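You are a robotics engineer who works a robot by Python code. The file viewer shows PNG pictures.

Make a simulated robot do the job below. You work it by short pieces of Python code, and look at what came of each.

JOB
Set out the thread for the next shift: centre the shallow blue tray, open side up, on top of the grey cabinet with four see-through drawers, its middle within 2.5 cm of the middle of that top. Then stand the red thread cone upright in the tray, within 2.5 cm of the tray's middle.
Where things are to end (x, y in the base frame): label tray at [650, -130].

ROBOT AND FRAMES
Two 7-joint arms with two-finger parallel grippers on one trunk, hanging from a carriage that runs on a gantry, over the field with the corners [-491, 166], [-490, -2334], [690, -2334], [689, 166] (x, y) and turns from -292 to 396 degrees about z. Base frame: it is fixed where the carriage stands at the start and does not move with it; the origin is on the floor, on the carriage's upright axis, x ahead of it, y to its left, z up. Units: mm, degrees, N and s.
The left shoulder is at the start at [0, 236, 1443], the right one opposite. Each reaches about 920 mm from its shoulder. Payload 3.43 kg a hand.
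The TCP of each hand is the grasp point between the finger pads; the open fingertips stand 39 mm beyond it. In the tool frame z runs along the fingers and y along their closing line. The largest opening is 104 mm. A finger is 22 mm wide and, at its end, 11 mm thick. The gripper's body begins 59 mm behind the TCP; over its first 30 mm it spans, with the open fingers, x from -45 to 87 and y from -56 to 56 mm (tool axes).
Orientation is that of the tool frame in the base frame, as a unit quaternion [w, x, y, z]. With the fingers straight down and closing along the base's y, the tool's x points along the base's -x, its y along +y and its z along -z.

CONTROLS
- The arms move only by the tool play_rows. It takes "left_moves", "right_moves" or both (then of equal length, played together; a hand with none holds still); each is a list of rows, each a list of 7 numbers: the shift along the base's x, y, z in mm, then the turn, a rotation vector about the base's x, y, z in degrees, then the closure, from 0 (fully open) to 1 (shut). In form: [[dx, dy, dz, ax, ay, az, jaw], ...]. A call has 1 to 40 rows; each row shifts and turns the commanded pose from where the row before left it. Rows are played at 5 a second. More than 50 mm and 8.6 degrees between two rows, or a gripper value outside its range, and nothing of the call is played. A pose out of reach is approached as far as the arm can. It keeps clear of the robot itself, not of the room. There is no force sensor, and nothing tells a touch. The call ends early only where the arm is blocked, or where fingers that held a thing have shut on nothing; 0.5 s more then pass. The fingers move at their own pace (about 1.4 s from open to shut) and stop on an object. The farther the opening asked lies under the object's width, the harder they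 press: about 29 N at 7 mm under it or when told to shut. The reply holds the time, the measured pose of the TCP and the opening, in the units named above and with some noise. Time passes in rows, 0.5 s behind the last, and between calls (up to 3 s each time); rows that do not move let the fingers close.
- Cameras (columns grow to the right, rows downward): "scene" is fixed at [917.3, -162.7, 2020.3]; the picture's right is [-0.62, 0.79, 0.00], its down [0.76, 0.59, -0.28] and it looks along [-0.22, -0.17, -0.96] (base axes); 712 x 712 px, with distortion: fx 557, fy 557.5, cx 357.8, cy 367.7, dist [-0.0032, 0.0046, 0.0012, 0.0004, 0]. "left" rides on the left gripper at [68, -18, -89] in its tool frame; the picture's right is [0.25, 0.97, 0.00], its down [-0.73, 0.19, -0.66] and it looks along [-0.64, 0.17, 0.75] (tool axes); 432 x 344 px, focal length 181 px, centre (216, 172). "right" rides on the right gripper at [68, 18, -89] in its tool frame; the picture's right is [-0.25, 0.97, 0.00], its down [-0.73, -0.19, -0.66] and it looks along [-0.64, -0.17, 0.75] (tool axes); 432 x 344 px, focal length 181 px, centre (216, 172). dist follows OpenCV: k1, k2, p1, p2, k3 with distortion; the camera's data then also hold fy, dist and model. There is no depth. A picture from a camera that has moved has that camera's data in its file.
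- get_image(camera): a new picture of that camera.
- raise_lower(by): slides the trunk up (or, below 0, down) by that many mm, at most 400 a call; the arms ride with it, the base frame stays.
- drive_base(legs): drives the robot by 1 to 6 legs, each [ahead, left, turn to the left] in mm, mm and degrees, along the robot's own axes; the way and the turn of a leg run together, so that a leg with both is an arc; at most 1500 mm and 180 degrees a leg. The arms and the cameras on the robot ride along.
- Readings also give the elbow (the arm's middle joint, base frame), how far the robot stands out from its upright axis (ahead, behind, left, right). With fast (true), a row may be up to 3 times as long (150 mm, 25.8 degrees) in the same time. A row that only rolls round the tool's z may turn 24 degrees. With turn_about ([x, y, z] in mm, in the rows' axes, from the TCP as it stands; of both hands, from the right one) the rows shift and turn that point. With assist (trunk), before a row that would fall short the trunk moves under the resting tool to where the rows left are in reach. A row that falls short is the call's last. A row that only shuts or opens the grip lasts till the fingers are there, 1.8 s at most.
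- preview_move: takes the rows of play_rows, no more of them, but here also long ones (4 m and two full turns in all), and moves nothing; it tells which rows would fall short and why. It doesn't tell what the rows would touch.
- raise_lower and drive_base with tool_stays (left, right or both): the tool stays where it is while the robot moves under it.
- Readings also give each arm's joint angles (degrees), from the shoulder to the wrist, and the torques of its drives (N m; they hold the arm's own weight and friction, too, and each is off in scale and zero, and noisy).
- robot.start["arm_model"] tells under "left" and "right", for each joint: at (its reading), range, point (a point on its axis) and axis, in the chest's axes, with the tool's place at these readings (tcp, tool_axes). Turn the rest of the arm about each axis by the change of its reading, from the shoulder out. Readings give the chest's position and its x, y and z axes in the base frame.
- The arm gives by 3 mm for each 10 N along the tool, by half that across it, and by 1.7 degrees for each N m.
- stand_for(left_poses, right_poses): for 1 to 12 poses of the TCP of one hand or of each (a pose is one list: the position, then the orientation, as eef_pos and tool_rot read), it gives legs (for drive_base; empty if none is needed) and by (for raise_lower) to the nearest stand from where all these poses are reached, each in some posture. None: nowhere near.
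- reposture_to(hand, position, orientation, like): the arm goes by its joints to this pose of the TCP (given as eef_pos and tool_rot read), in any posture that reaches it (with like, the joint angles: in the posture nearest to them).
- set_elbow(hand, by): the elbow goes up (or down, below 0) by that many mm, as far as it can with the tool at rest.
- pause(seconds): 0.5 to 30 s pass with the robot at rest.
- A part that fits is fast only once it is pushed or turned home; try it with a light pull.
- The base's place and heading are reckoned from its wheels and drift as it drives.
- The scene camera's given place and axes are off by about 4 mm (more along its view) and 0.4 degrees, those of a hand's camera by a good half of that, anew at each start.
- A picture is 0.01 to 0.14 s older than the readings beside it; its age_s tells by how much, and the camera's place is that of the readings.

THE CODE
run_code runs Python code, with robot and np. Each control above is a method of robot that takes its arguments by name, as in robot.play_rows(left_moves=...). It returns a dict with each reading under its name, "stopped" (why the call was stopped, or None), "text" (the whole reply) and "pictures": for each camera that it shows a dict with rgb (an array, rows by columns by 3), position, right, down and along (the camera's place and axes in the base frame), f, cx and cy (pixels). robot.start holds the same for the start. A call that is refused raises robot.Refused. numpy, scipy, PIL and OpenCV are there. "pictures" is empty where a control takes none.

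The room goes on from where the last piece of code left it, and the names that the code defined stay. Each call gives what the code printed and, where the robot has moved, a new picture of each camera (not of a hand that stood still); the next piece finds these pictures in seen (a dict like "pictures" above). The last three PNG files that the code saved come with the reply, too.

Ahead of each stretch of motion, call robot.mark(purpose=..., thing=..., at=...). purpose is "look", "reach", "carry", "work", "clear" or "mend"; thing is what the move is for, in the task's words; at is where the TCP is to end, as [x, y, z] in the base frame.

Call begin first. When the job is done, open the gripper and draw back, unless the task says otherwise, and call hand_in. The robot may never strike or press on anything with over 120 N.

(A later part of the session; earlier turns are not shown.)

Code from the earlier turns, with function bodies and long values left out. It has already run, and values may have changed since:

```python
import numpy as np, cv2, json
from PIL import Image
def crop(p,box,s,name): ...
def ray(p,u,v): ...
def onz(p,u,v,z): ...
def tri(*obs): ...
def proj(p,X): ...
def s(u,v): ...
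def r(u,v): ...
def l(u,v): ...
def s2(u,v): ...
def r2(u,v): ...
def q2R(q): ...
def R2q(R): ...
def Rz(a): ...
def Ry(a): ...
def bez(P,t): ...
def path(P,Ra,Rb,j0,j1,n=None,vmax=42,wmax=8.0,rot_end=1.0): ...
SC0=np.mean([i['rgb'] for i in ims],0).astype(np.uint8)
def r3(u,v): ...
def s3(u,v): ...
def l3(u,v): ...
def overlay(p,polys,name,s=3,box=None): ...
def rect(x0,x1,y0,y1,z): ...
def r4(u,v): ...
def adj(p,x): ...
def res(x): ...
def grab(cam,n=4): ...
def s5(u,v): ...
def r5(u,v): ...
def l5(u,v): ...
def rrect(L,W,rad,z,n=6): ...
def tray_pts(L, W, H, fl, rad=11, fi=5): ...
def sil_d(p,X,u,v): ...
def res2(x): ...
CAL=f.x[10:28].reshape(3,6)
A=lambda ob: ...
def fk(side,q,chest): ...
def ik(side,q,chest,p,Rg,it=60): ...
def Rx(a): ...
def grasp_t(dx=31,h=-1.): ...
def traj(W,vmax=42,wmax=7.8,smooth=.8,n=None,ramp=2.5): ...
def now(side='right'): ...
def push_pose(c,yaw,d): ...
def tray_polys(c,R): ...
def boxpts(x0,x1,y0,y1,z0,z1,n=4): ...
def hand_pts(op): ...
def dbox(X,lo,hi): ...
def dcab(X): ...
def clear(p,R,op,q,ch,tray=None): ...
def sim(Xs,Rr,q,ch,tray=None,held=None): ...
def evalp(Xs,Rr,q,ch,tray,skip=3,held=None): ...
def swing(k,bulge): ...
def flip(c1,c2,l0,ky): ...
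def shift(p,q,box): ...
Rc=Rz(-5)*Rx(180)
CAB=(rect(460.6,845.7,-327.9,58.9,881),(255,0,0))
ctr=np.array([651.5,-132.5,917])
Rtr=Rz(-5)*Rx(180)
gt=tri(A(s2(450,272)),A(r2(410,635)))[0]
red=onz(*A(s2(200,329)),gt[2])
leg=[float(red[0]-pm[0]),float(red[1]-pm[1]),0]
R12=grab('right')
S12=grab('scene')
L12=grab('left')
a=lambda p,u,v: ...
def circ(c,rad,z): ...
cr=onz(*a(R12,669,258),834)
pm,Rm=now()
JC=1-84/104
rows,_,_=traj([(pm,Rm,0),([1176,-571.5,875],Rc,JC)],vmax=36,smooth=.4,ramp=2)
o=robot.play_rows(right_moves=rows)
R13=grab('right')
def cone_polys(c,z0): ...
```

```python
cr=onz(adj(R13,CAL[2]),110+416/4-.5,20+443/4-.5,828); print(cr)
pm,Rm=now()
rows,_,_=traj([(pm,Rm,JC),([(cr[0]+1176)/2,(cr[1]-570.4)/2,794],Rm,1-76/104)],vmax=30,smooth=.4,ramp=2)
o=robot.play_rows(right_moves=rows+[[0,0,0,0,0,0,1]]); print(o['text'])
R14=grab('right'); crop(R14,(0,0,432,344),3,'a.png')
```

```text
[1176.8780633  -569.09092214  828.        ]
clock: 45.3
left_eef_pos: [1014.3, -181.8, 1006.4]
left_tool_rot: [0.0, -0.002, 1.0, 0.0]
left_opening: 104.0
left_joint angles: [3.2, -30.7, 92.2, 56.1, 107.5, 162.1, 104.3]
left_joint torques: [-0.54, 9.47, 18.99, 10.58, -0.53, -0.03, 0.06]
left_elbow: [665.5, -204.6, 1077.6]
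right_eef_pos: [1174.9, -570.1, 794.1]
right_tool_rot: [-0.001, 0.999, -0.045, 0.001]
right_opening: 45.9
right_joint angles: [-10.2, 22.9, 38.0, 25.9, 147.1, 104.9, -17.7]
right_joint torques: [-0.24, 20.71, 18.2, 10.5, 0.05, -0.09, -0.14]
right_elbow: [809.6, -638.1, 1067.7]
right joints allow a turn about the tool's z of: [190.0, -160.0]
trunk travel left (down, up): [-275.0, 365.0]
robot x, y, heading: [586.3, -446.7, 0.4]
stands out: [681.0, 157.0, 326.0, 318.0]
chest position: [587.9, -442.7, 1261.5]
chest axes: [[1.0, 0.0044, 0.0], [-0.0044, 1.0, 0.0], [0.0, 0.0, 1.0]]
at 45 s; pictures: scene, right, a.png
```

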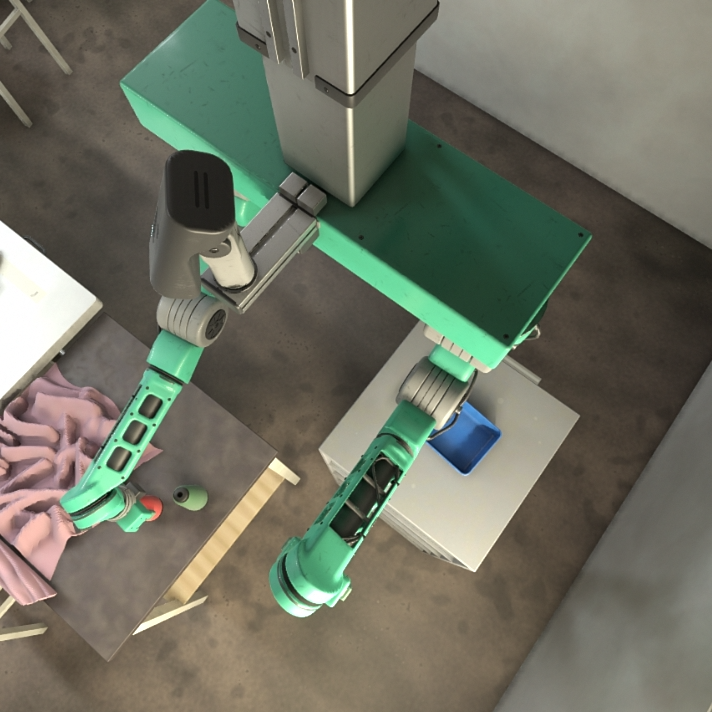

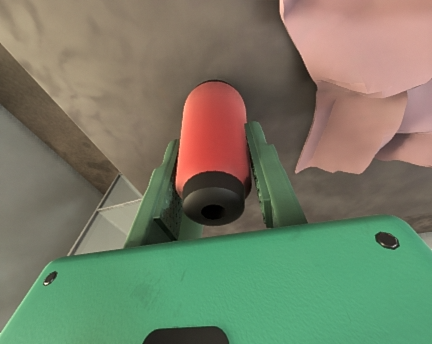

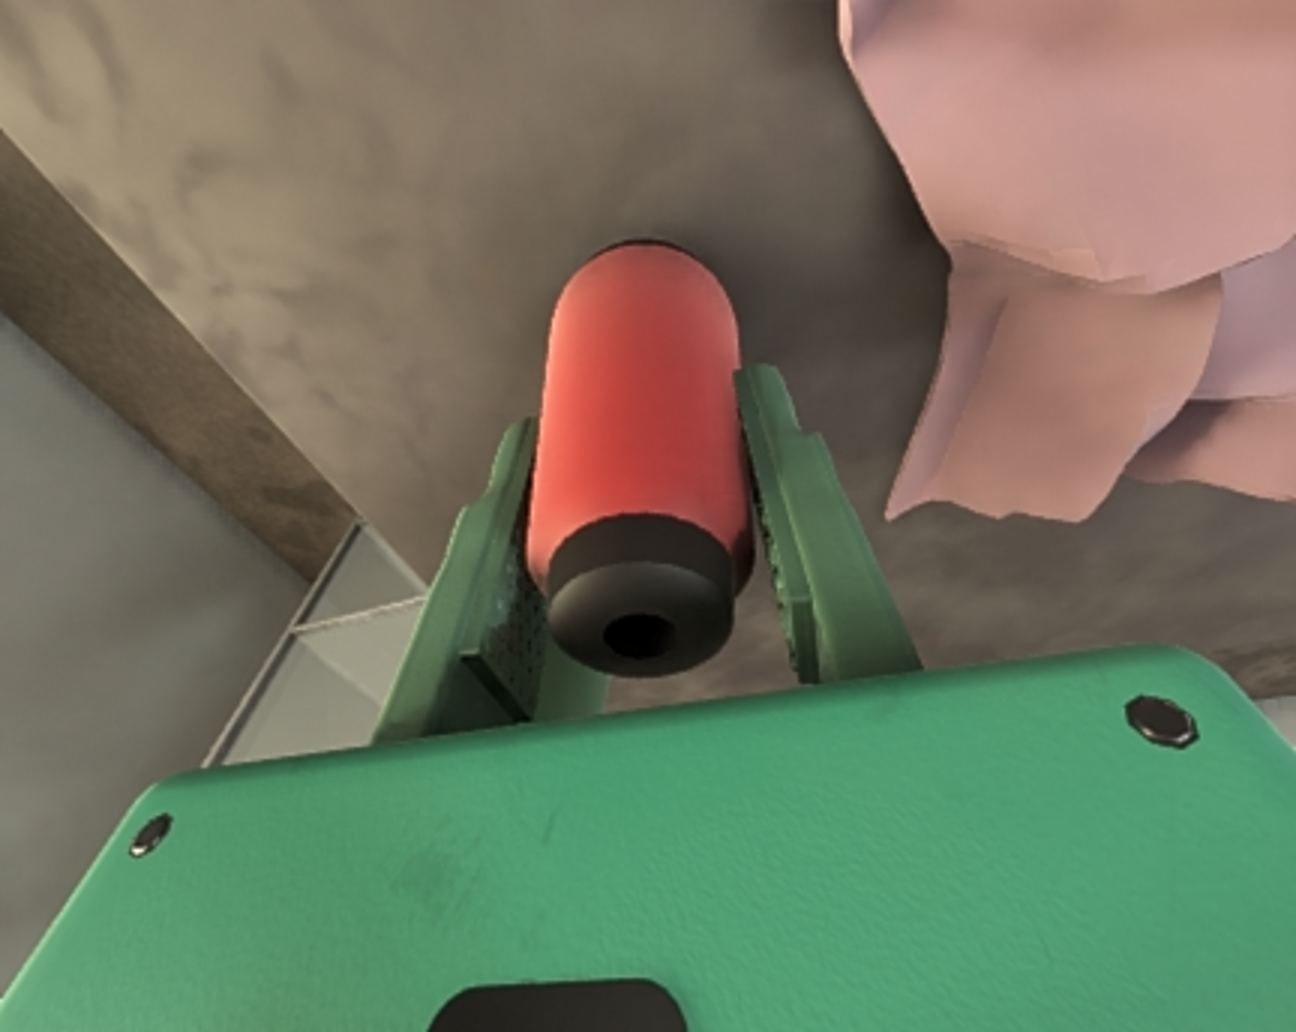

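```python
pm,Rm=now()
rows,_,_=traj([(pm,Rm,1),(pm+[0,0,248],Rm,1)],vmax=40,smooth=.4,ramp=2.5)
robot.mark(purpose='carry',thing='red thread cone',at=[652,-133,975])
o=robot.play_rows(right_moves=rows); print(o['text'])
R15=grab('right'); crop(R15,(0,0,432,344),3,'a.png')
```

```text
clock: 47.6
left_eef_pos: [1014.1, -181.8, 1006.4]
left_tool_rot: [0.0, -0.002, 1.0, 0.0]
left_opening: 104.0
left_joint angles: [3.2, -30.1, 90.3, 57.6, 107.0, 162.6, 103.8]
left_joint torques: [-0.4, 9.36, 18.81, 10.44, -0.61, 0.0, 0.01]
left_elbow: [666.0, -203.5, 1078.2]
right_eef_pos: [1175.8, -569.8, 1041.6]
right_tool_rot: [0.001, 0.999, -0.043, -0.001]
right_opening: 45.9
right_joint angles: [-10.4, 26.0, 66.8, 16.8, 124.8, 141.6, -39.7]
right_joint torques: [-0.91, 22.36, 18.04, 10.6, 0.0, -0.14, -0.21]
right_elbow: [815.4, -636.4, 1167.9]
right joints allow a turn about the tool's z of: [230.0, -130.0]
trunk travel left (down, up): [-275.0, 365.0]
robot x, y, heading: [586.3, -446.7, 0.4]
stands out: [682.0, 155.0, 326.0, 318.0]
chest position: [588.3, -444.3, 1266.2]
chest axes: [[1.0, 0.0044, -0.0001], [-0.0044, 1.0, 0.0], [0.0001, 0.0, 1.0]]
at 48 s; pictures: scene, right, a.png
```

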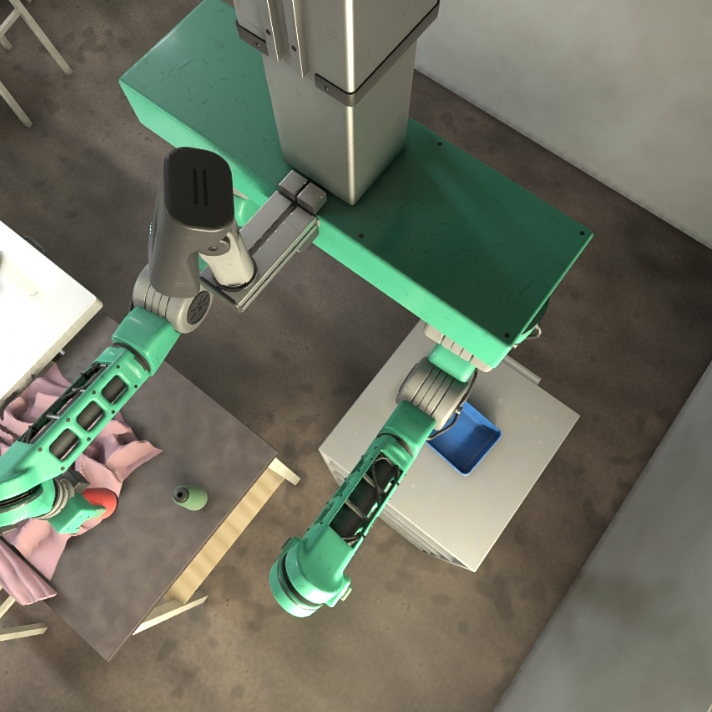

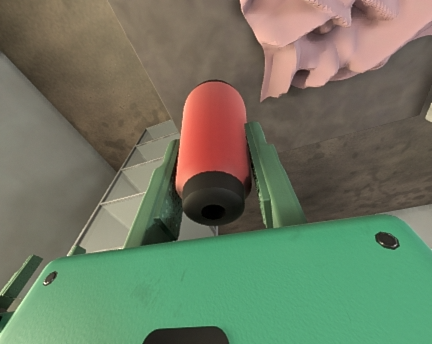

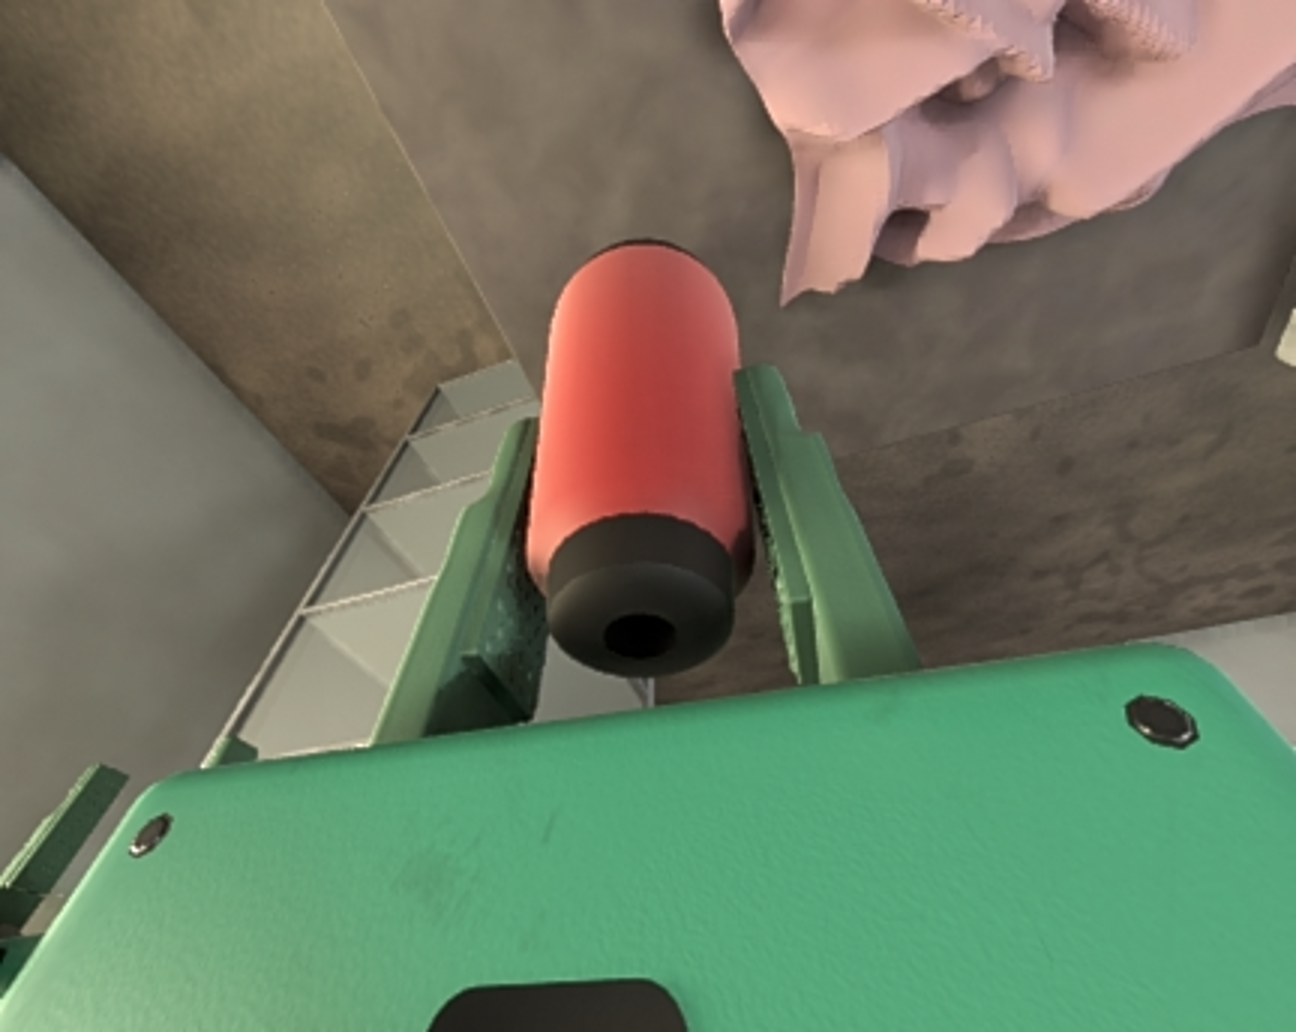

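```python
pm,Rm=now(); d=Rz(-.3).apply([652-pm[0],-133-pm[1],0])
o=robot.drive_base(legs=[[float(d[0]),float(d[1]),0]]); print(o['text'])
R16=grab('right');S16=grab('scene')
overlay(adj(R16,CAL[2]),tray_polys(ctr,Rtr)+[CAB],'a.png')
overlay(adj(S16,CAL[0]),tray_polys(ctr,Rtr)+[CAB]+cone_polys(now()[0],now()[0][2]-91),'b.png',s=4,box=(310,290,600,580))
```

```text
clock: 51.6
left_eef_pos: [482.1, 263.3, 1005.4]
left_tool_rot: [0.0, -0.009, 1.0, 0.0]
left_opening: 104.0
left_joint angles: [3.2, -30.1, 90.3, 57.5, 107.0, 162.6, 103.8]
left_joint torques: [-0.48, 9.44, 18.71, 10.42, -0.5, -0.1, 0.05]
left_elbow: [131.4, 235.2, 1077.9]
right_eef_pos: [649.4, -120.6, 1041.7]
right_tool_rot: [0.001, 0.999, -0.035, 0.0]
right_opening: 45.9
right_joint angles: [-10.4, 26.0, 66.7, 16.9, 124.8, 141.5, -39.6]
right_joint torques: [-0.91, 21.68, 18.71, 11.28, 0.06, -0.25, -0.13]
right_elbow: [291.5, -193.5, 1164.8]
trunk travel left (down, up): [-279.0, 361.0]
robot x, y, heading: [62.0, -3.7, 0.7]
stands out: [682.0, 155.0, 326.0, 318.0]
chest position: [58.9, -3.6, 1265.7]
chest axes: [[0.9998, 0.0181, -0.0003], [-0.0181, 0.9998, 0.0001], [0.0003, -0.0001, 1.0]]
at 52 s; pictures: scene, right, left, a.png, b.png
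```

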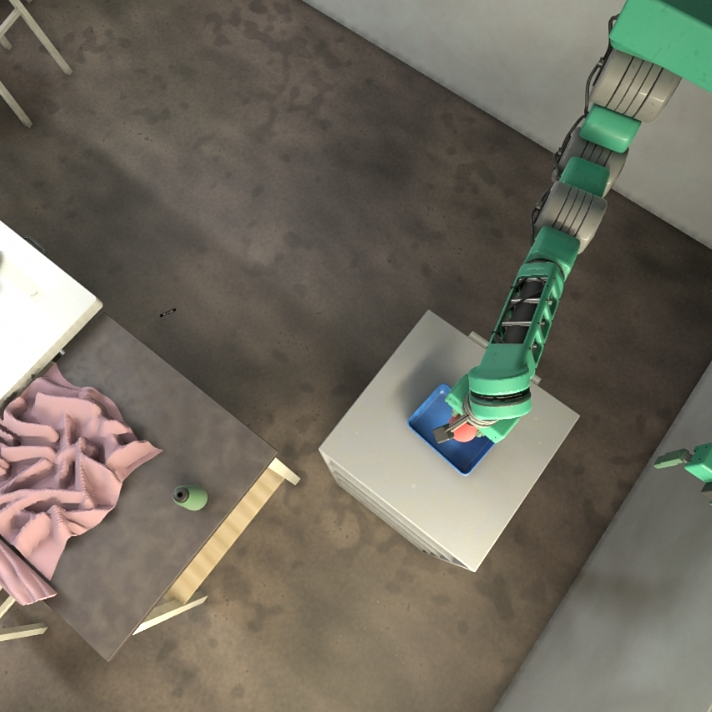

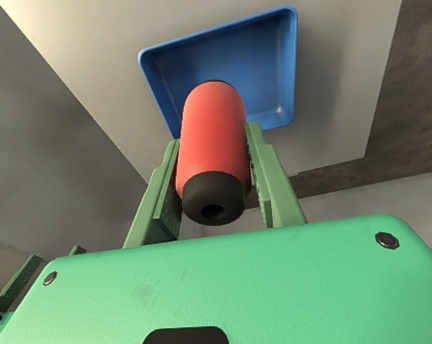

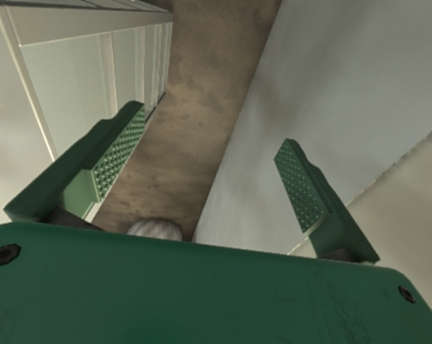

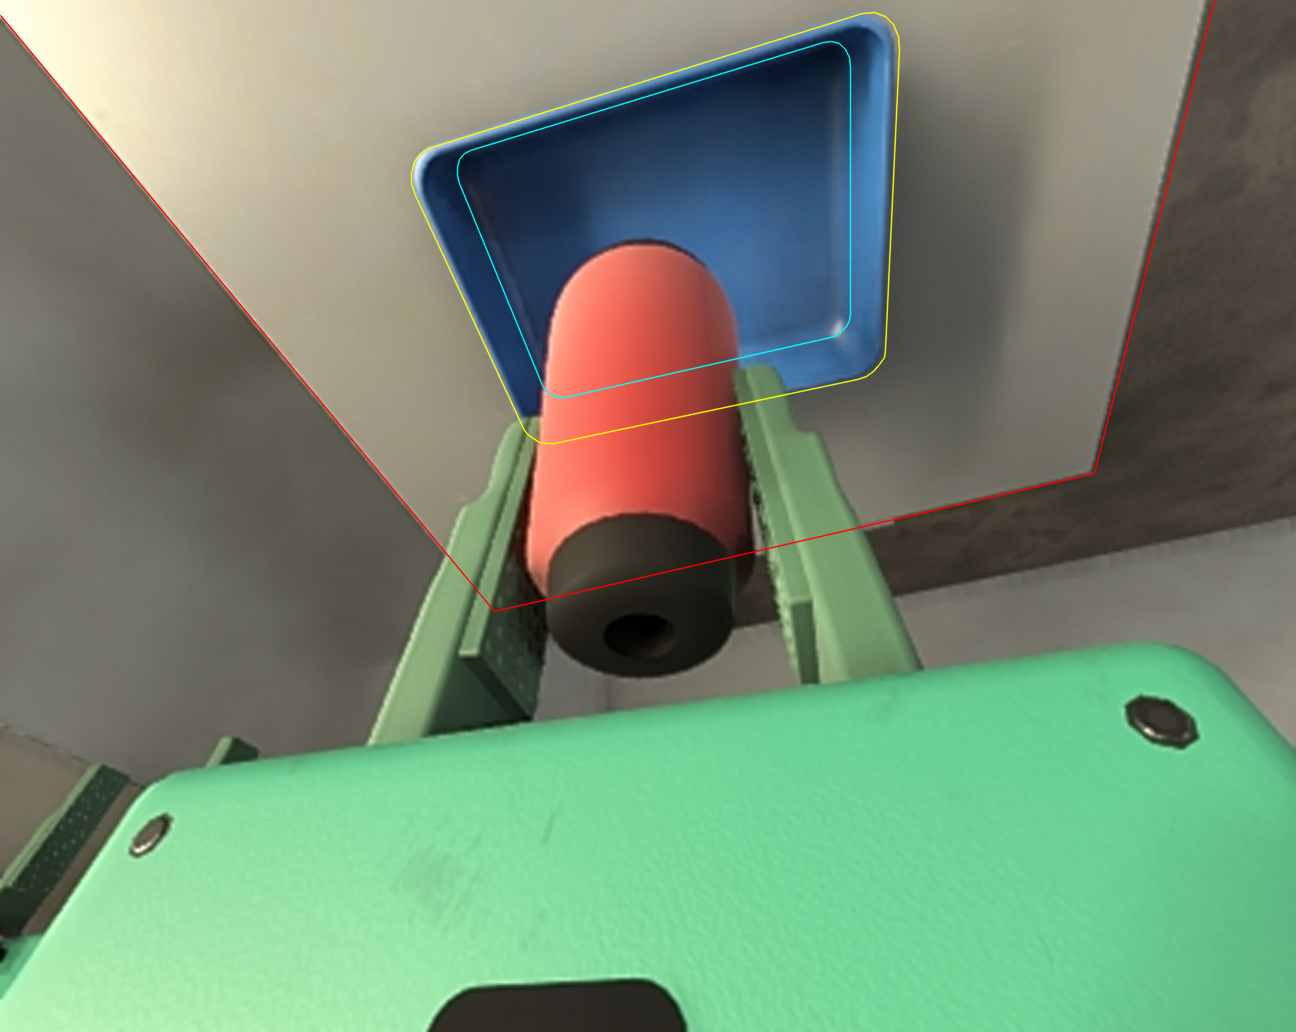

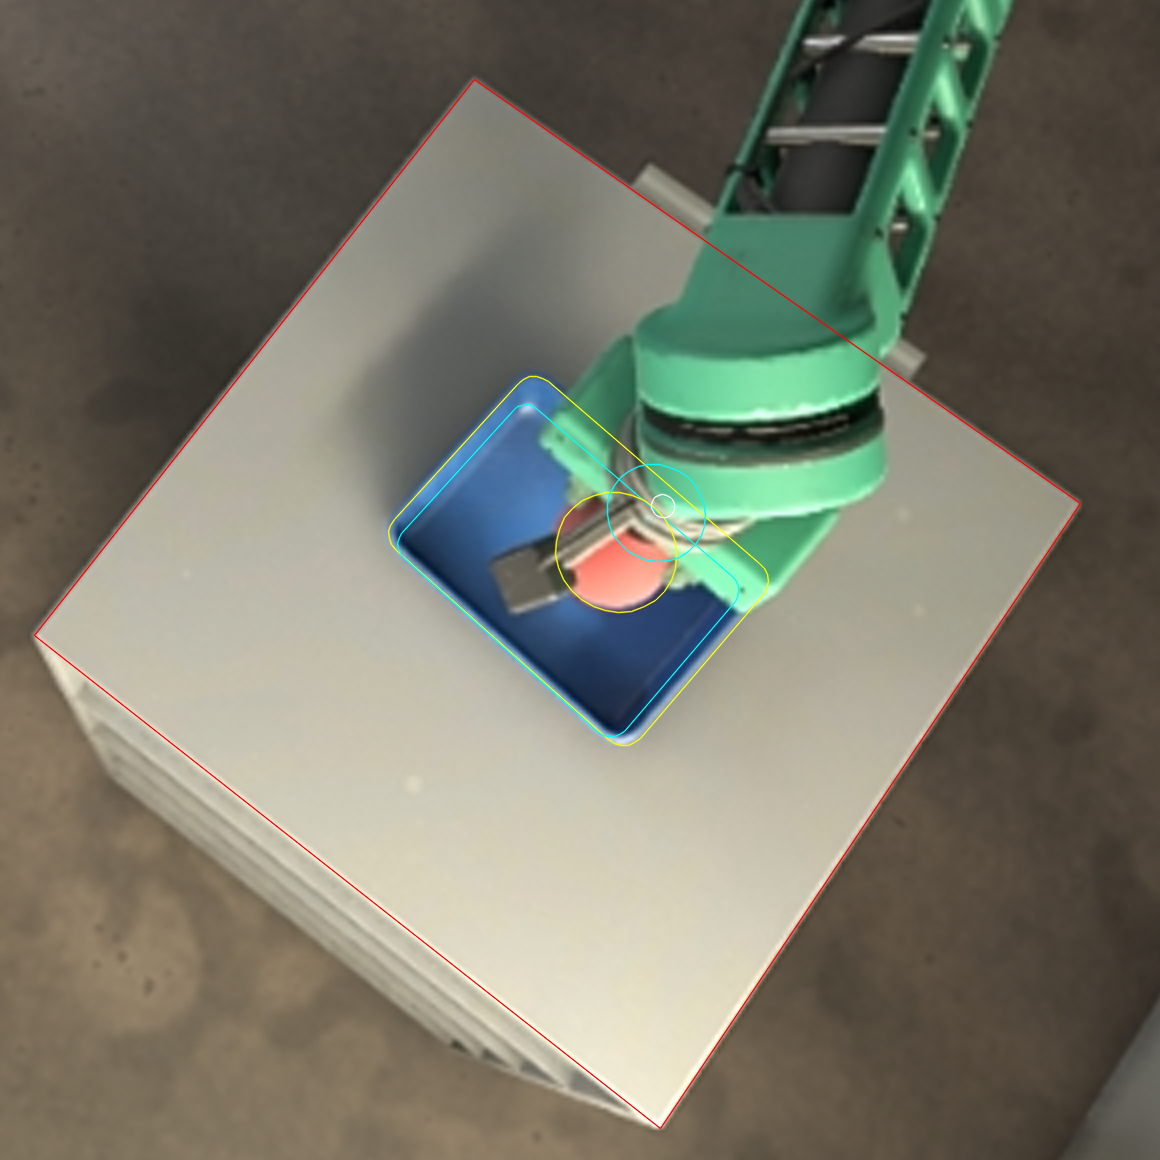

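```python
print('cloth tip',tri(a(R12,809,335),a(R14,887,518),a(R15,782,305)),'corner',tri(a(R12,612,557),(adj(R13,CAL[2]),110+350/4-.5,20+795/4-.5),A(s2(935,62))))
pm,Rm=now(); tgt=np.array([651.5,-132.5,974.5])
rows,_,_=traj([(pm,Rm,1),(tgt+[0,0,25],Rm,1),(tgt,Rm,1)],vmax=18,smooth=.4,ramp=3)
o=robot.play_rows(right_moves=rows); print(o['text'])
R17=grab('right'); crop(R17,(0,0,432,344),3,'a.png')
print(shift(R16,R17,(188,165,240,215)))
```

```text
cloth tip (array([1064.9, -641.1,  708.9]), [1.0, 0.4, 1.1]) corner (array([ 901. , -425.5,  704.4]), [1.3, 1.3, 0.0])
clock: 53.4
left_eef_pos: [482.1, 263.3, 1005.4]
left_tool_rot: [0.0, -0.009, 1.0, 0.0]
left_opening: 104.0
left_joint angles: [3.2, -30.1, 90.3, 57.5, 107.0, 162.6, 103.8]
left_joint torques: [-0.4, 9.51, 18.66, 10.37, -0.48, -0.03, 0.08]
left_elbow: [130.9, 238.8, 1079.2]
right_eef_pos: [650.7, -134.6, 974.3]
right_tool_rot: [0.001, 0.999, -0.035, 0.0]
right_opening: 45.9
right_joint angles: [-9.2, 21.1, 60.4, 23.4, 131.1, 132.8, -34.5]
right_joint torques: [-0.63, 21.63, 18.45, 10.79, 0.15, -0.22, -0.14]
right_elbow: [281.7, -199.9, 1127.5]
right joints allow a turn about the tool's z of: [220.0, -140.0]
trunk travel left (down, up): [-279.0, 361.0]
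robot x, y, heading: [61.8, -3.5, 0.7]
stands out: [683.0, 155.0, 326.0, 317.0]
chest position: [58.9, -3.6, 1265.7]
chest axes: [[0.9998, 0.0181, -0.0001], [-0.0181, 0.9998, 0.0], [0.0001, 0.0, 1.0]]
[-0.18 -0.35]
at 53 s; pictures: scene, right, a.png
```

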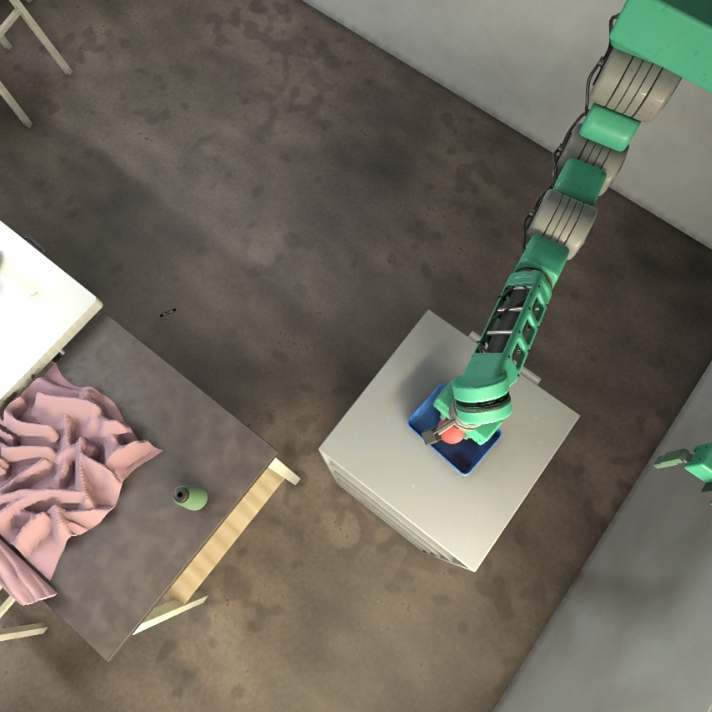

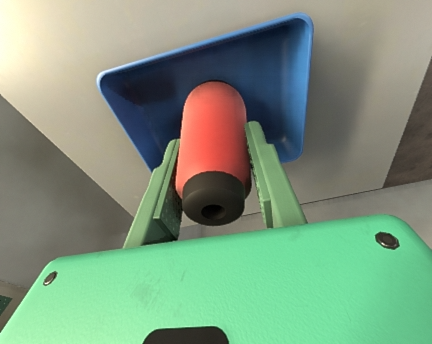

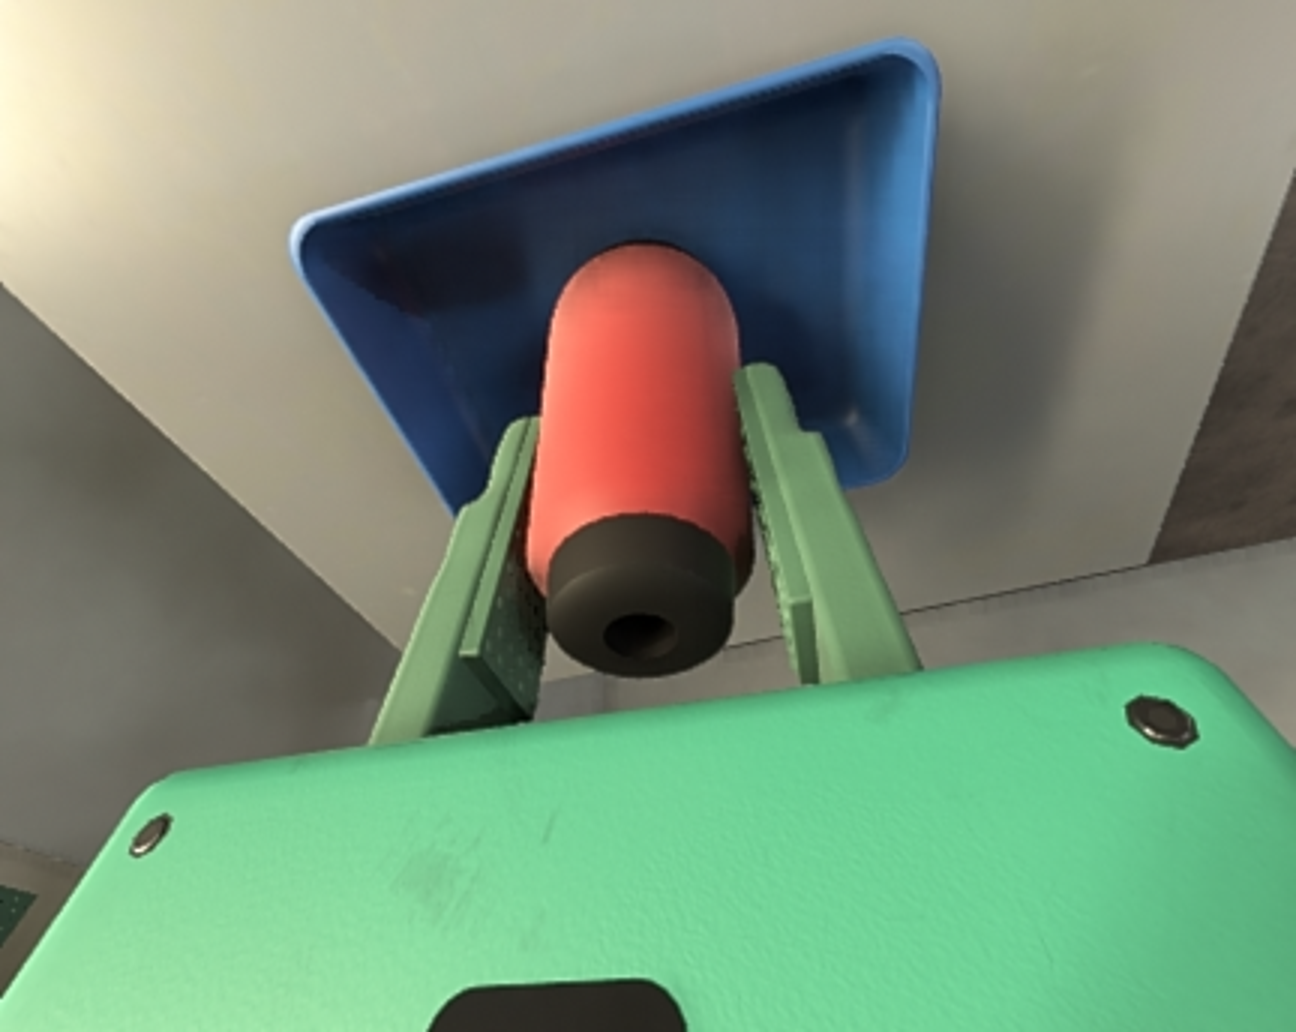

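```python
o=robot.play_rows(right_moves=[[0,0,-3,0,0,0,1]]); print(o['right_eef_pos'],o['right_joint torques'],o['right_opening'],o['stopped'])
R18=grab('right'); print(shift(R17,R18,(188,165,240,215)),shift(R17,R18,(270,5,330,50)))
```

```text
[653.0, -133.2, 973.9] [-1.15, 19.84, 17.47, 9.07, 0.14, -0.41, -0.21] 45.9 None
[-0.77  0.27] [1.14 1.2 ]
at 54 s; pictures: scene
```

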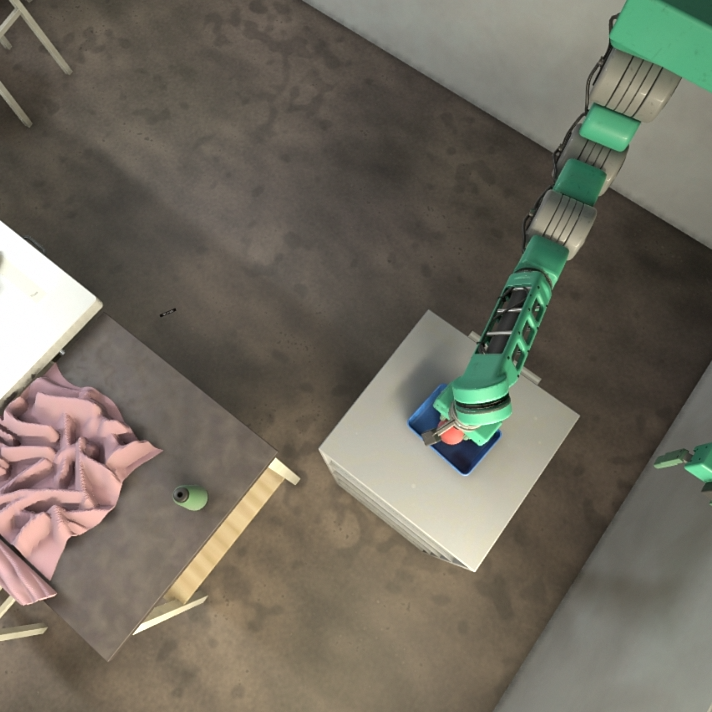

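```python
pm,Rm=now(); end=pm+[-125,-20,100]
rows,_,_=traj([(pm,Rm,0),(pm+[-8,0,75],Rm,0),(end,Ry(-20)*Rm,0)],vmax=36,smooth=.6)
pv=robot.preview_move(right_moves=rows)['text']; print(pv); assert 'every row' in pv
robot.mark(purpose='clear',thing='red thread cone',at=end.round().tolist())
o=robot.play_rows(right_moves=[[0,0,0,0,0,0,0]]+rows); print(o['text'])
R19=grab('right');S19=grab('scene')
G=tray_polys(ctr,Rtr)+[CAB]+cone_polys([652,-133],883)
overlay(adj(R19,CAL[2]),G,'a.png'); overlay(adj(S19,CAL[0]),G,'b.png',s=4,box=(310,290,600,580))
Image.fromarray(np.clip(np.abs(S19['rgb'].astype(int)-SC0)*3,0,255).astype(np.uint8)).save('c.png')
```

```text
every row is in reach
clock: 57.2
left_eef_pos: [482.1, 263.4, 1005.5]
left_tool_rot: [0.0, -0.009, 1.0, 0.0]
left_opening: 104.0
left_joint angles: [3.2, -30.1, 90.3, 57.5, 107.0, 162.6, 103.8]
left_joint torques: [-0.59, 8.98, 18.58, 10.57, -0.54, -0.15, 0.1]
left_elbow: [130.9, 238.8, 1079.2]
right_eef_pos: [527.8, -153.5, 1071.4]
right_tool_rot: [-0.008, 0.984, -0.037, 0.173]
right_opening: 103.7
right_joint angles: [-11.2, -32.1, 92.8, 65.3, 125.4, 135.1, -35.8]
right_joint torques: [-0.08, 10.48, 17.08, 9.67, -0.03, -0.35, -0.27]
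right_elbow: [137.1, -224.9, 1081.7]
right joints allow a turn about the tool's z of: [230.0, -130.0]
trunk travel left (down, up): [-279.0, 361.0]
robot x, y, heading: [61.8, -3.5, 0.7]
stands out: [520.0, 165.0, 326.0, 319.0]
chest position: [58.9, -3.6, 1265.7]
chest axes: [[0.9998, 0.0181, -0.0001], [-0.0181, 0.9998, 0.0], [0.0001, 0.0, 1.0]]
at 57 s; pictures: scene, right, a.png, b.png, c.png
```

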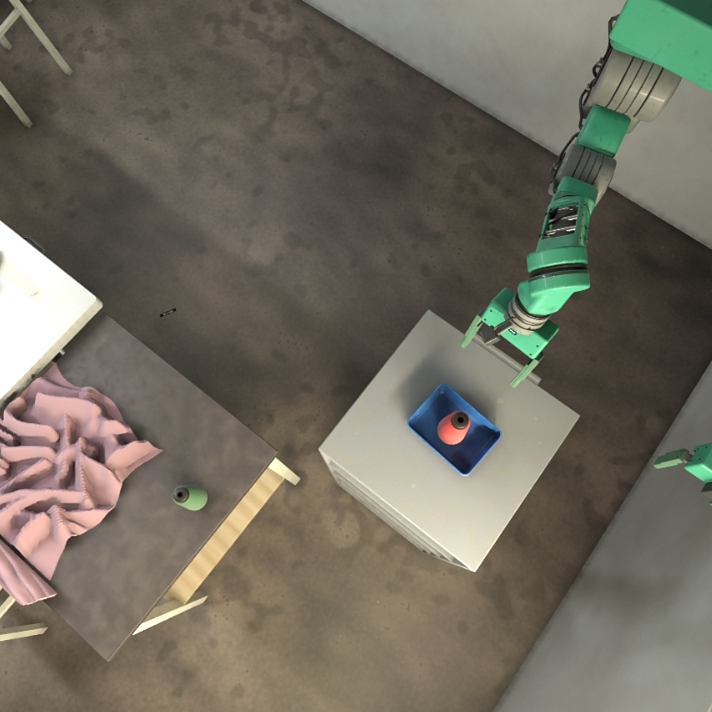

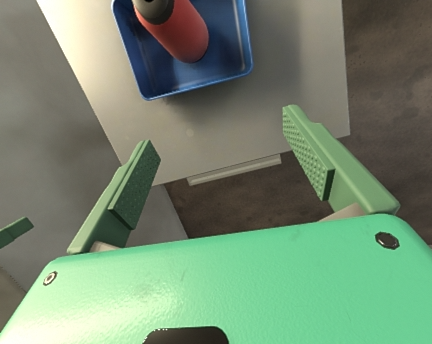

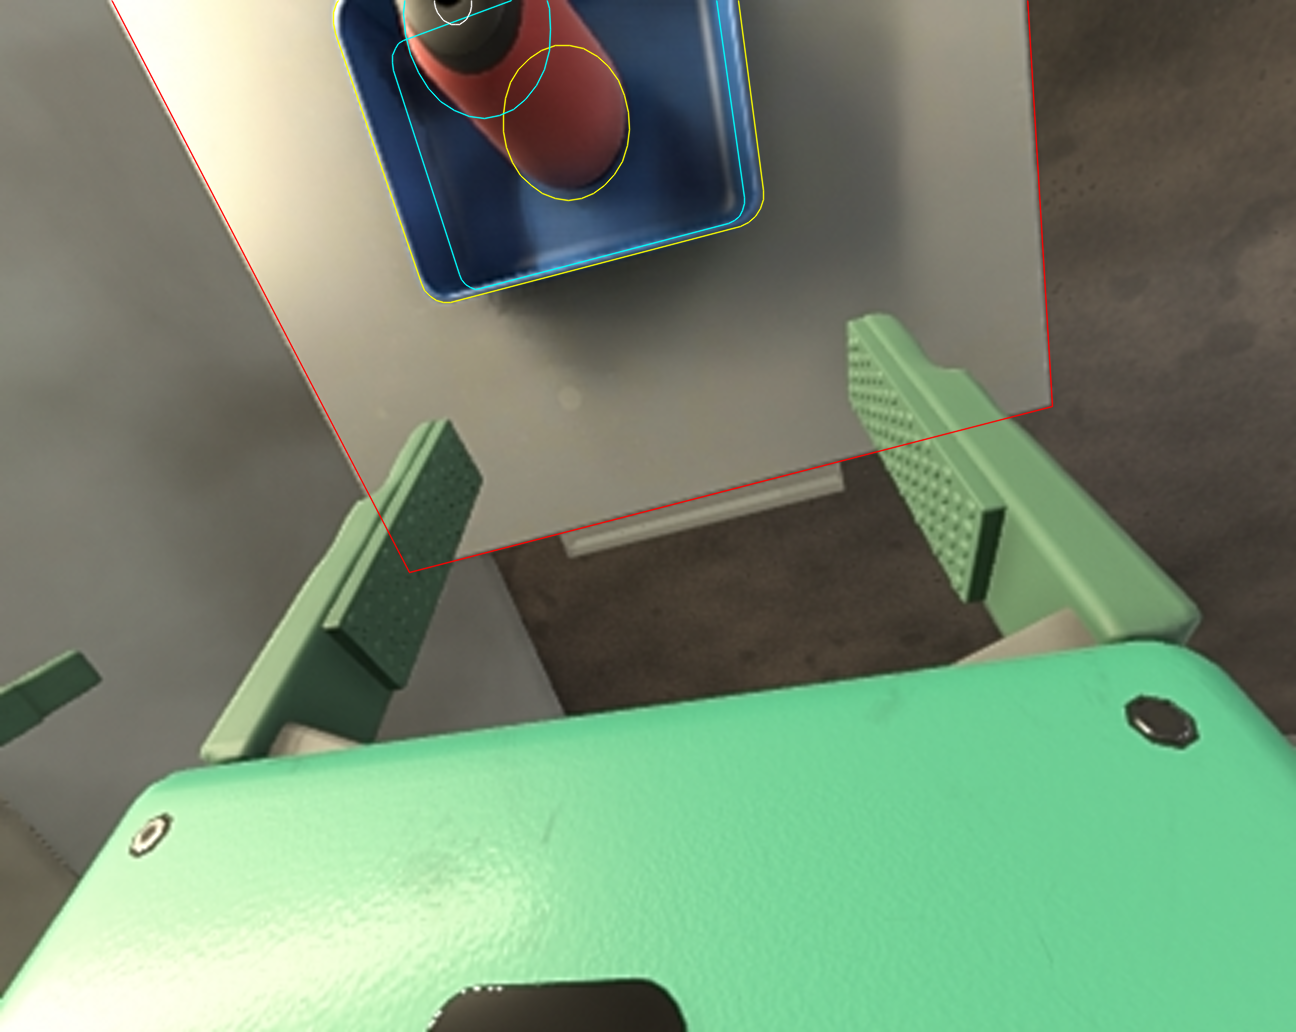

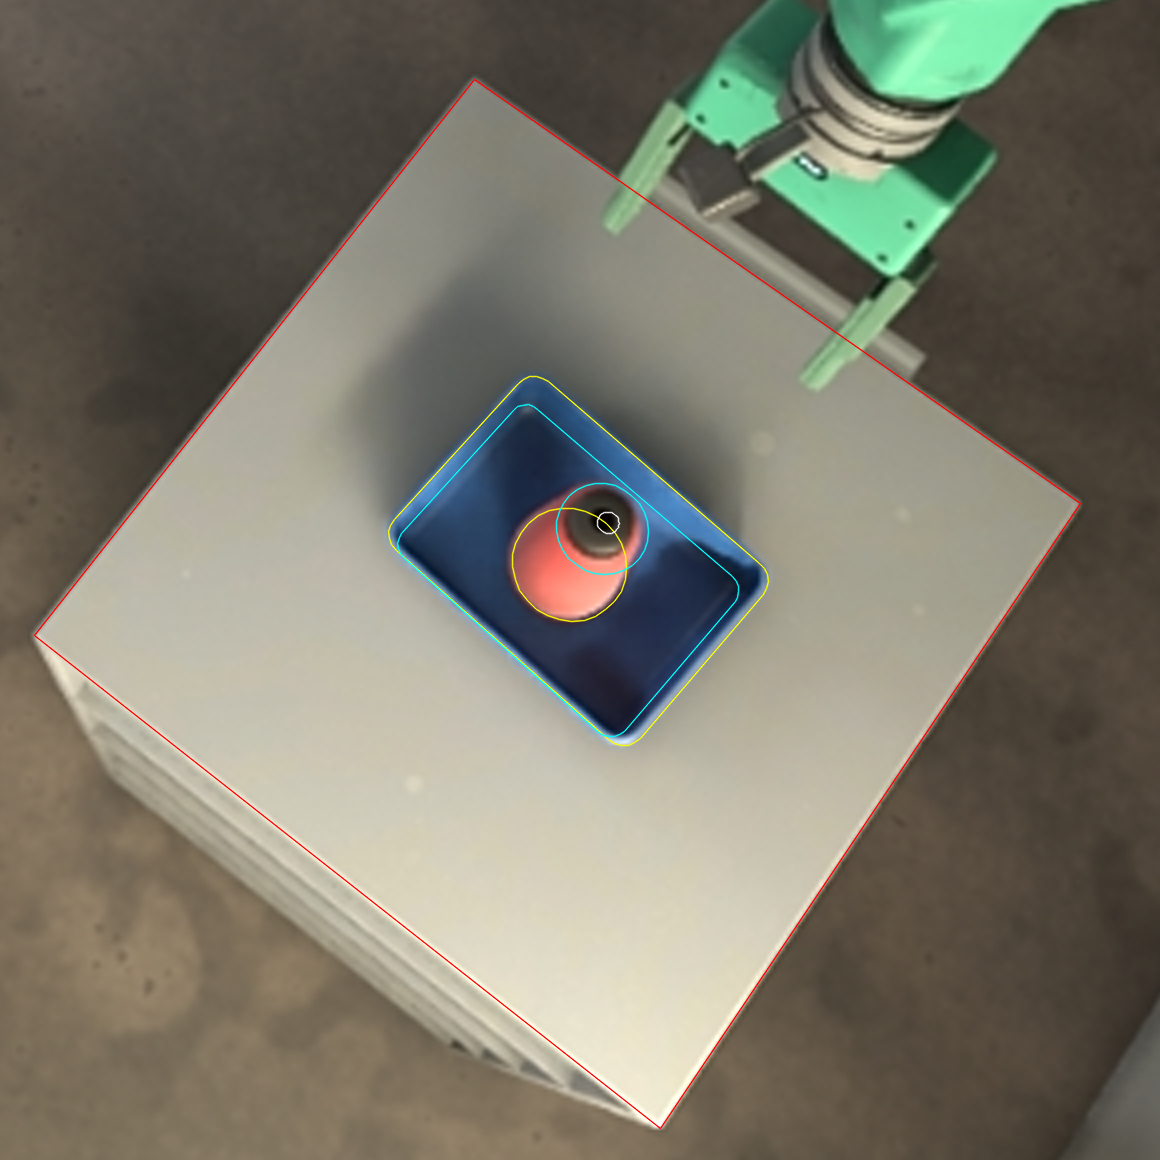

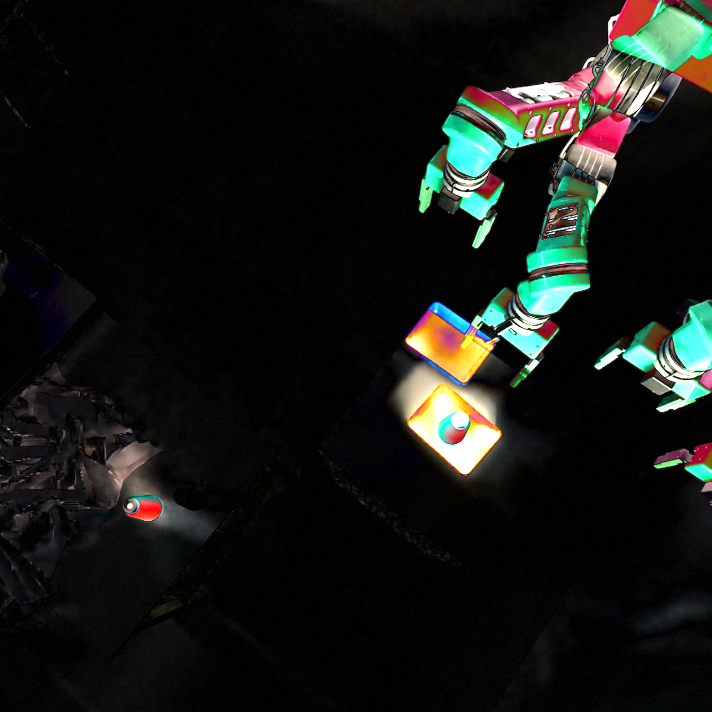

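Request:
hand_in()

```text
Handed in.
```

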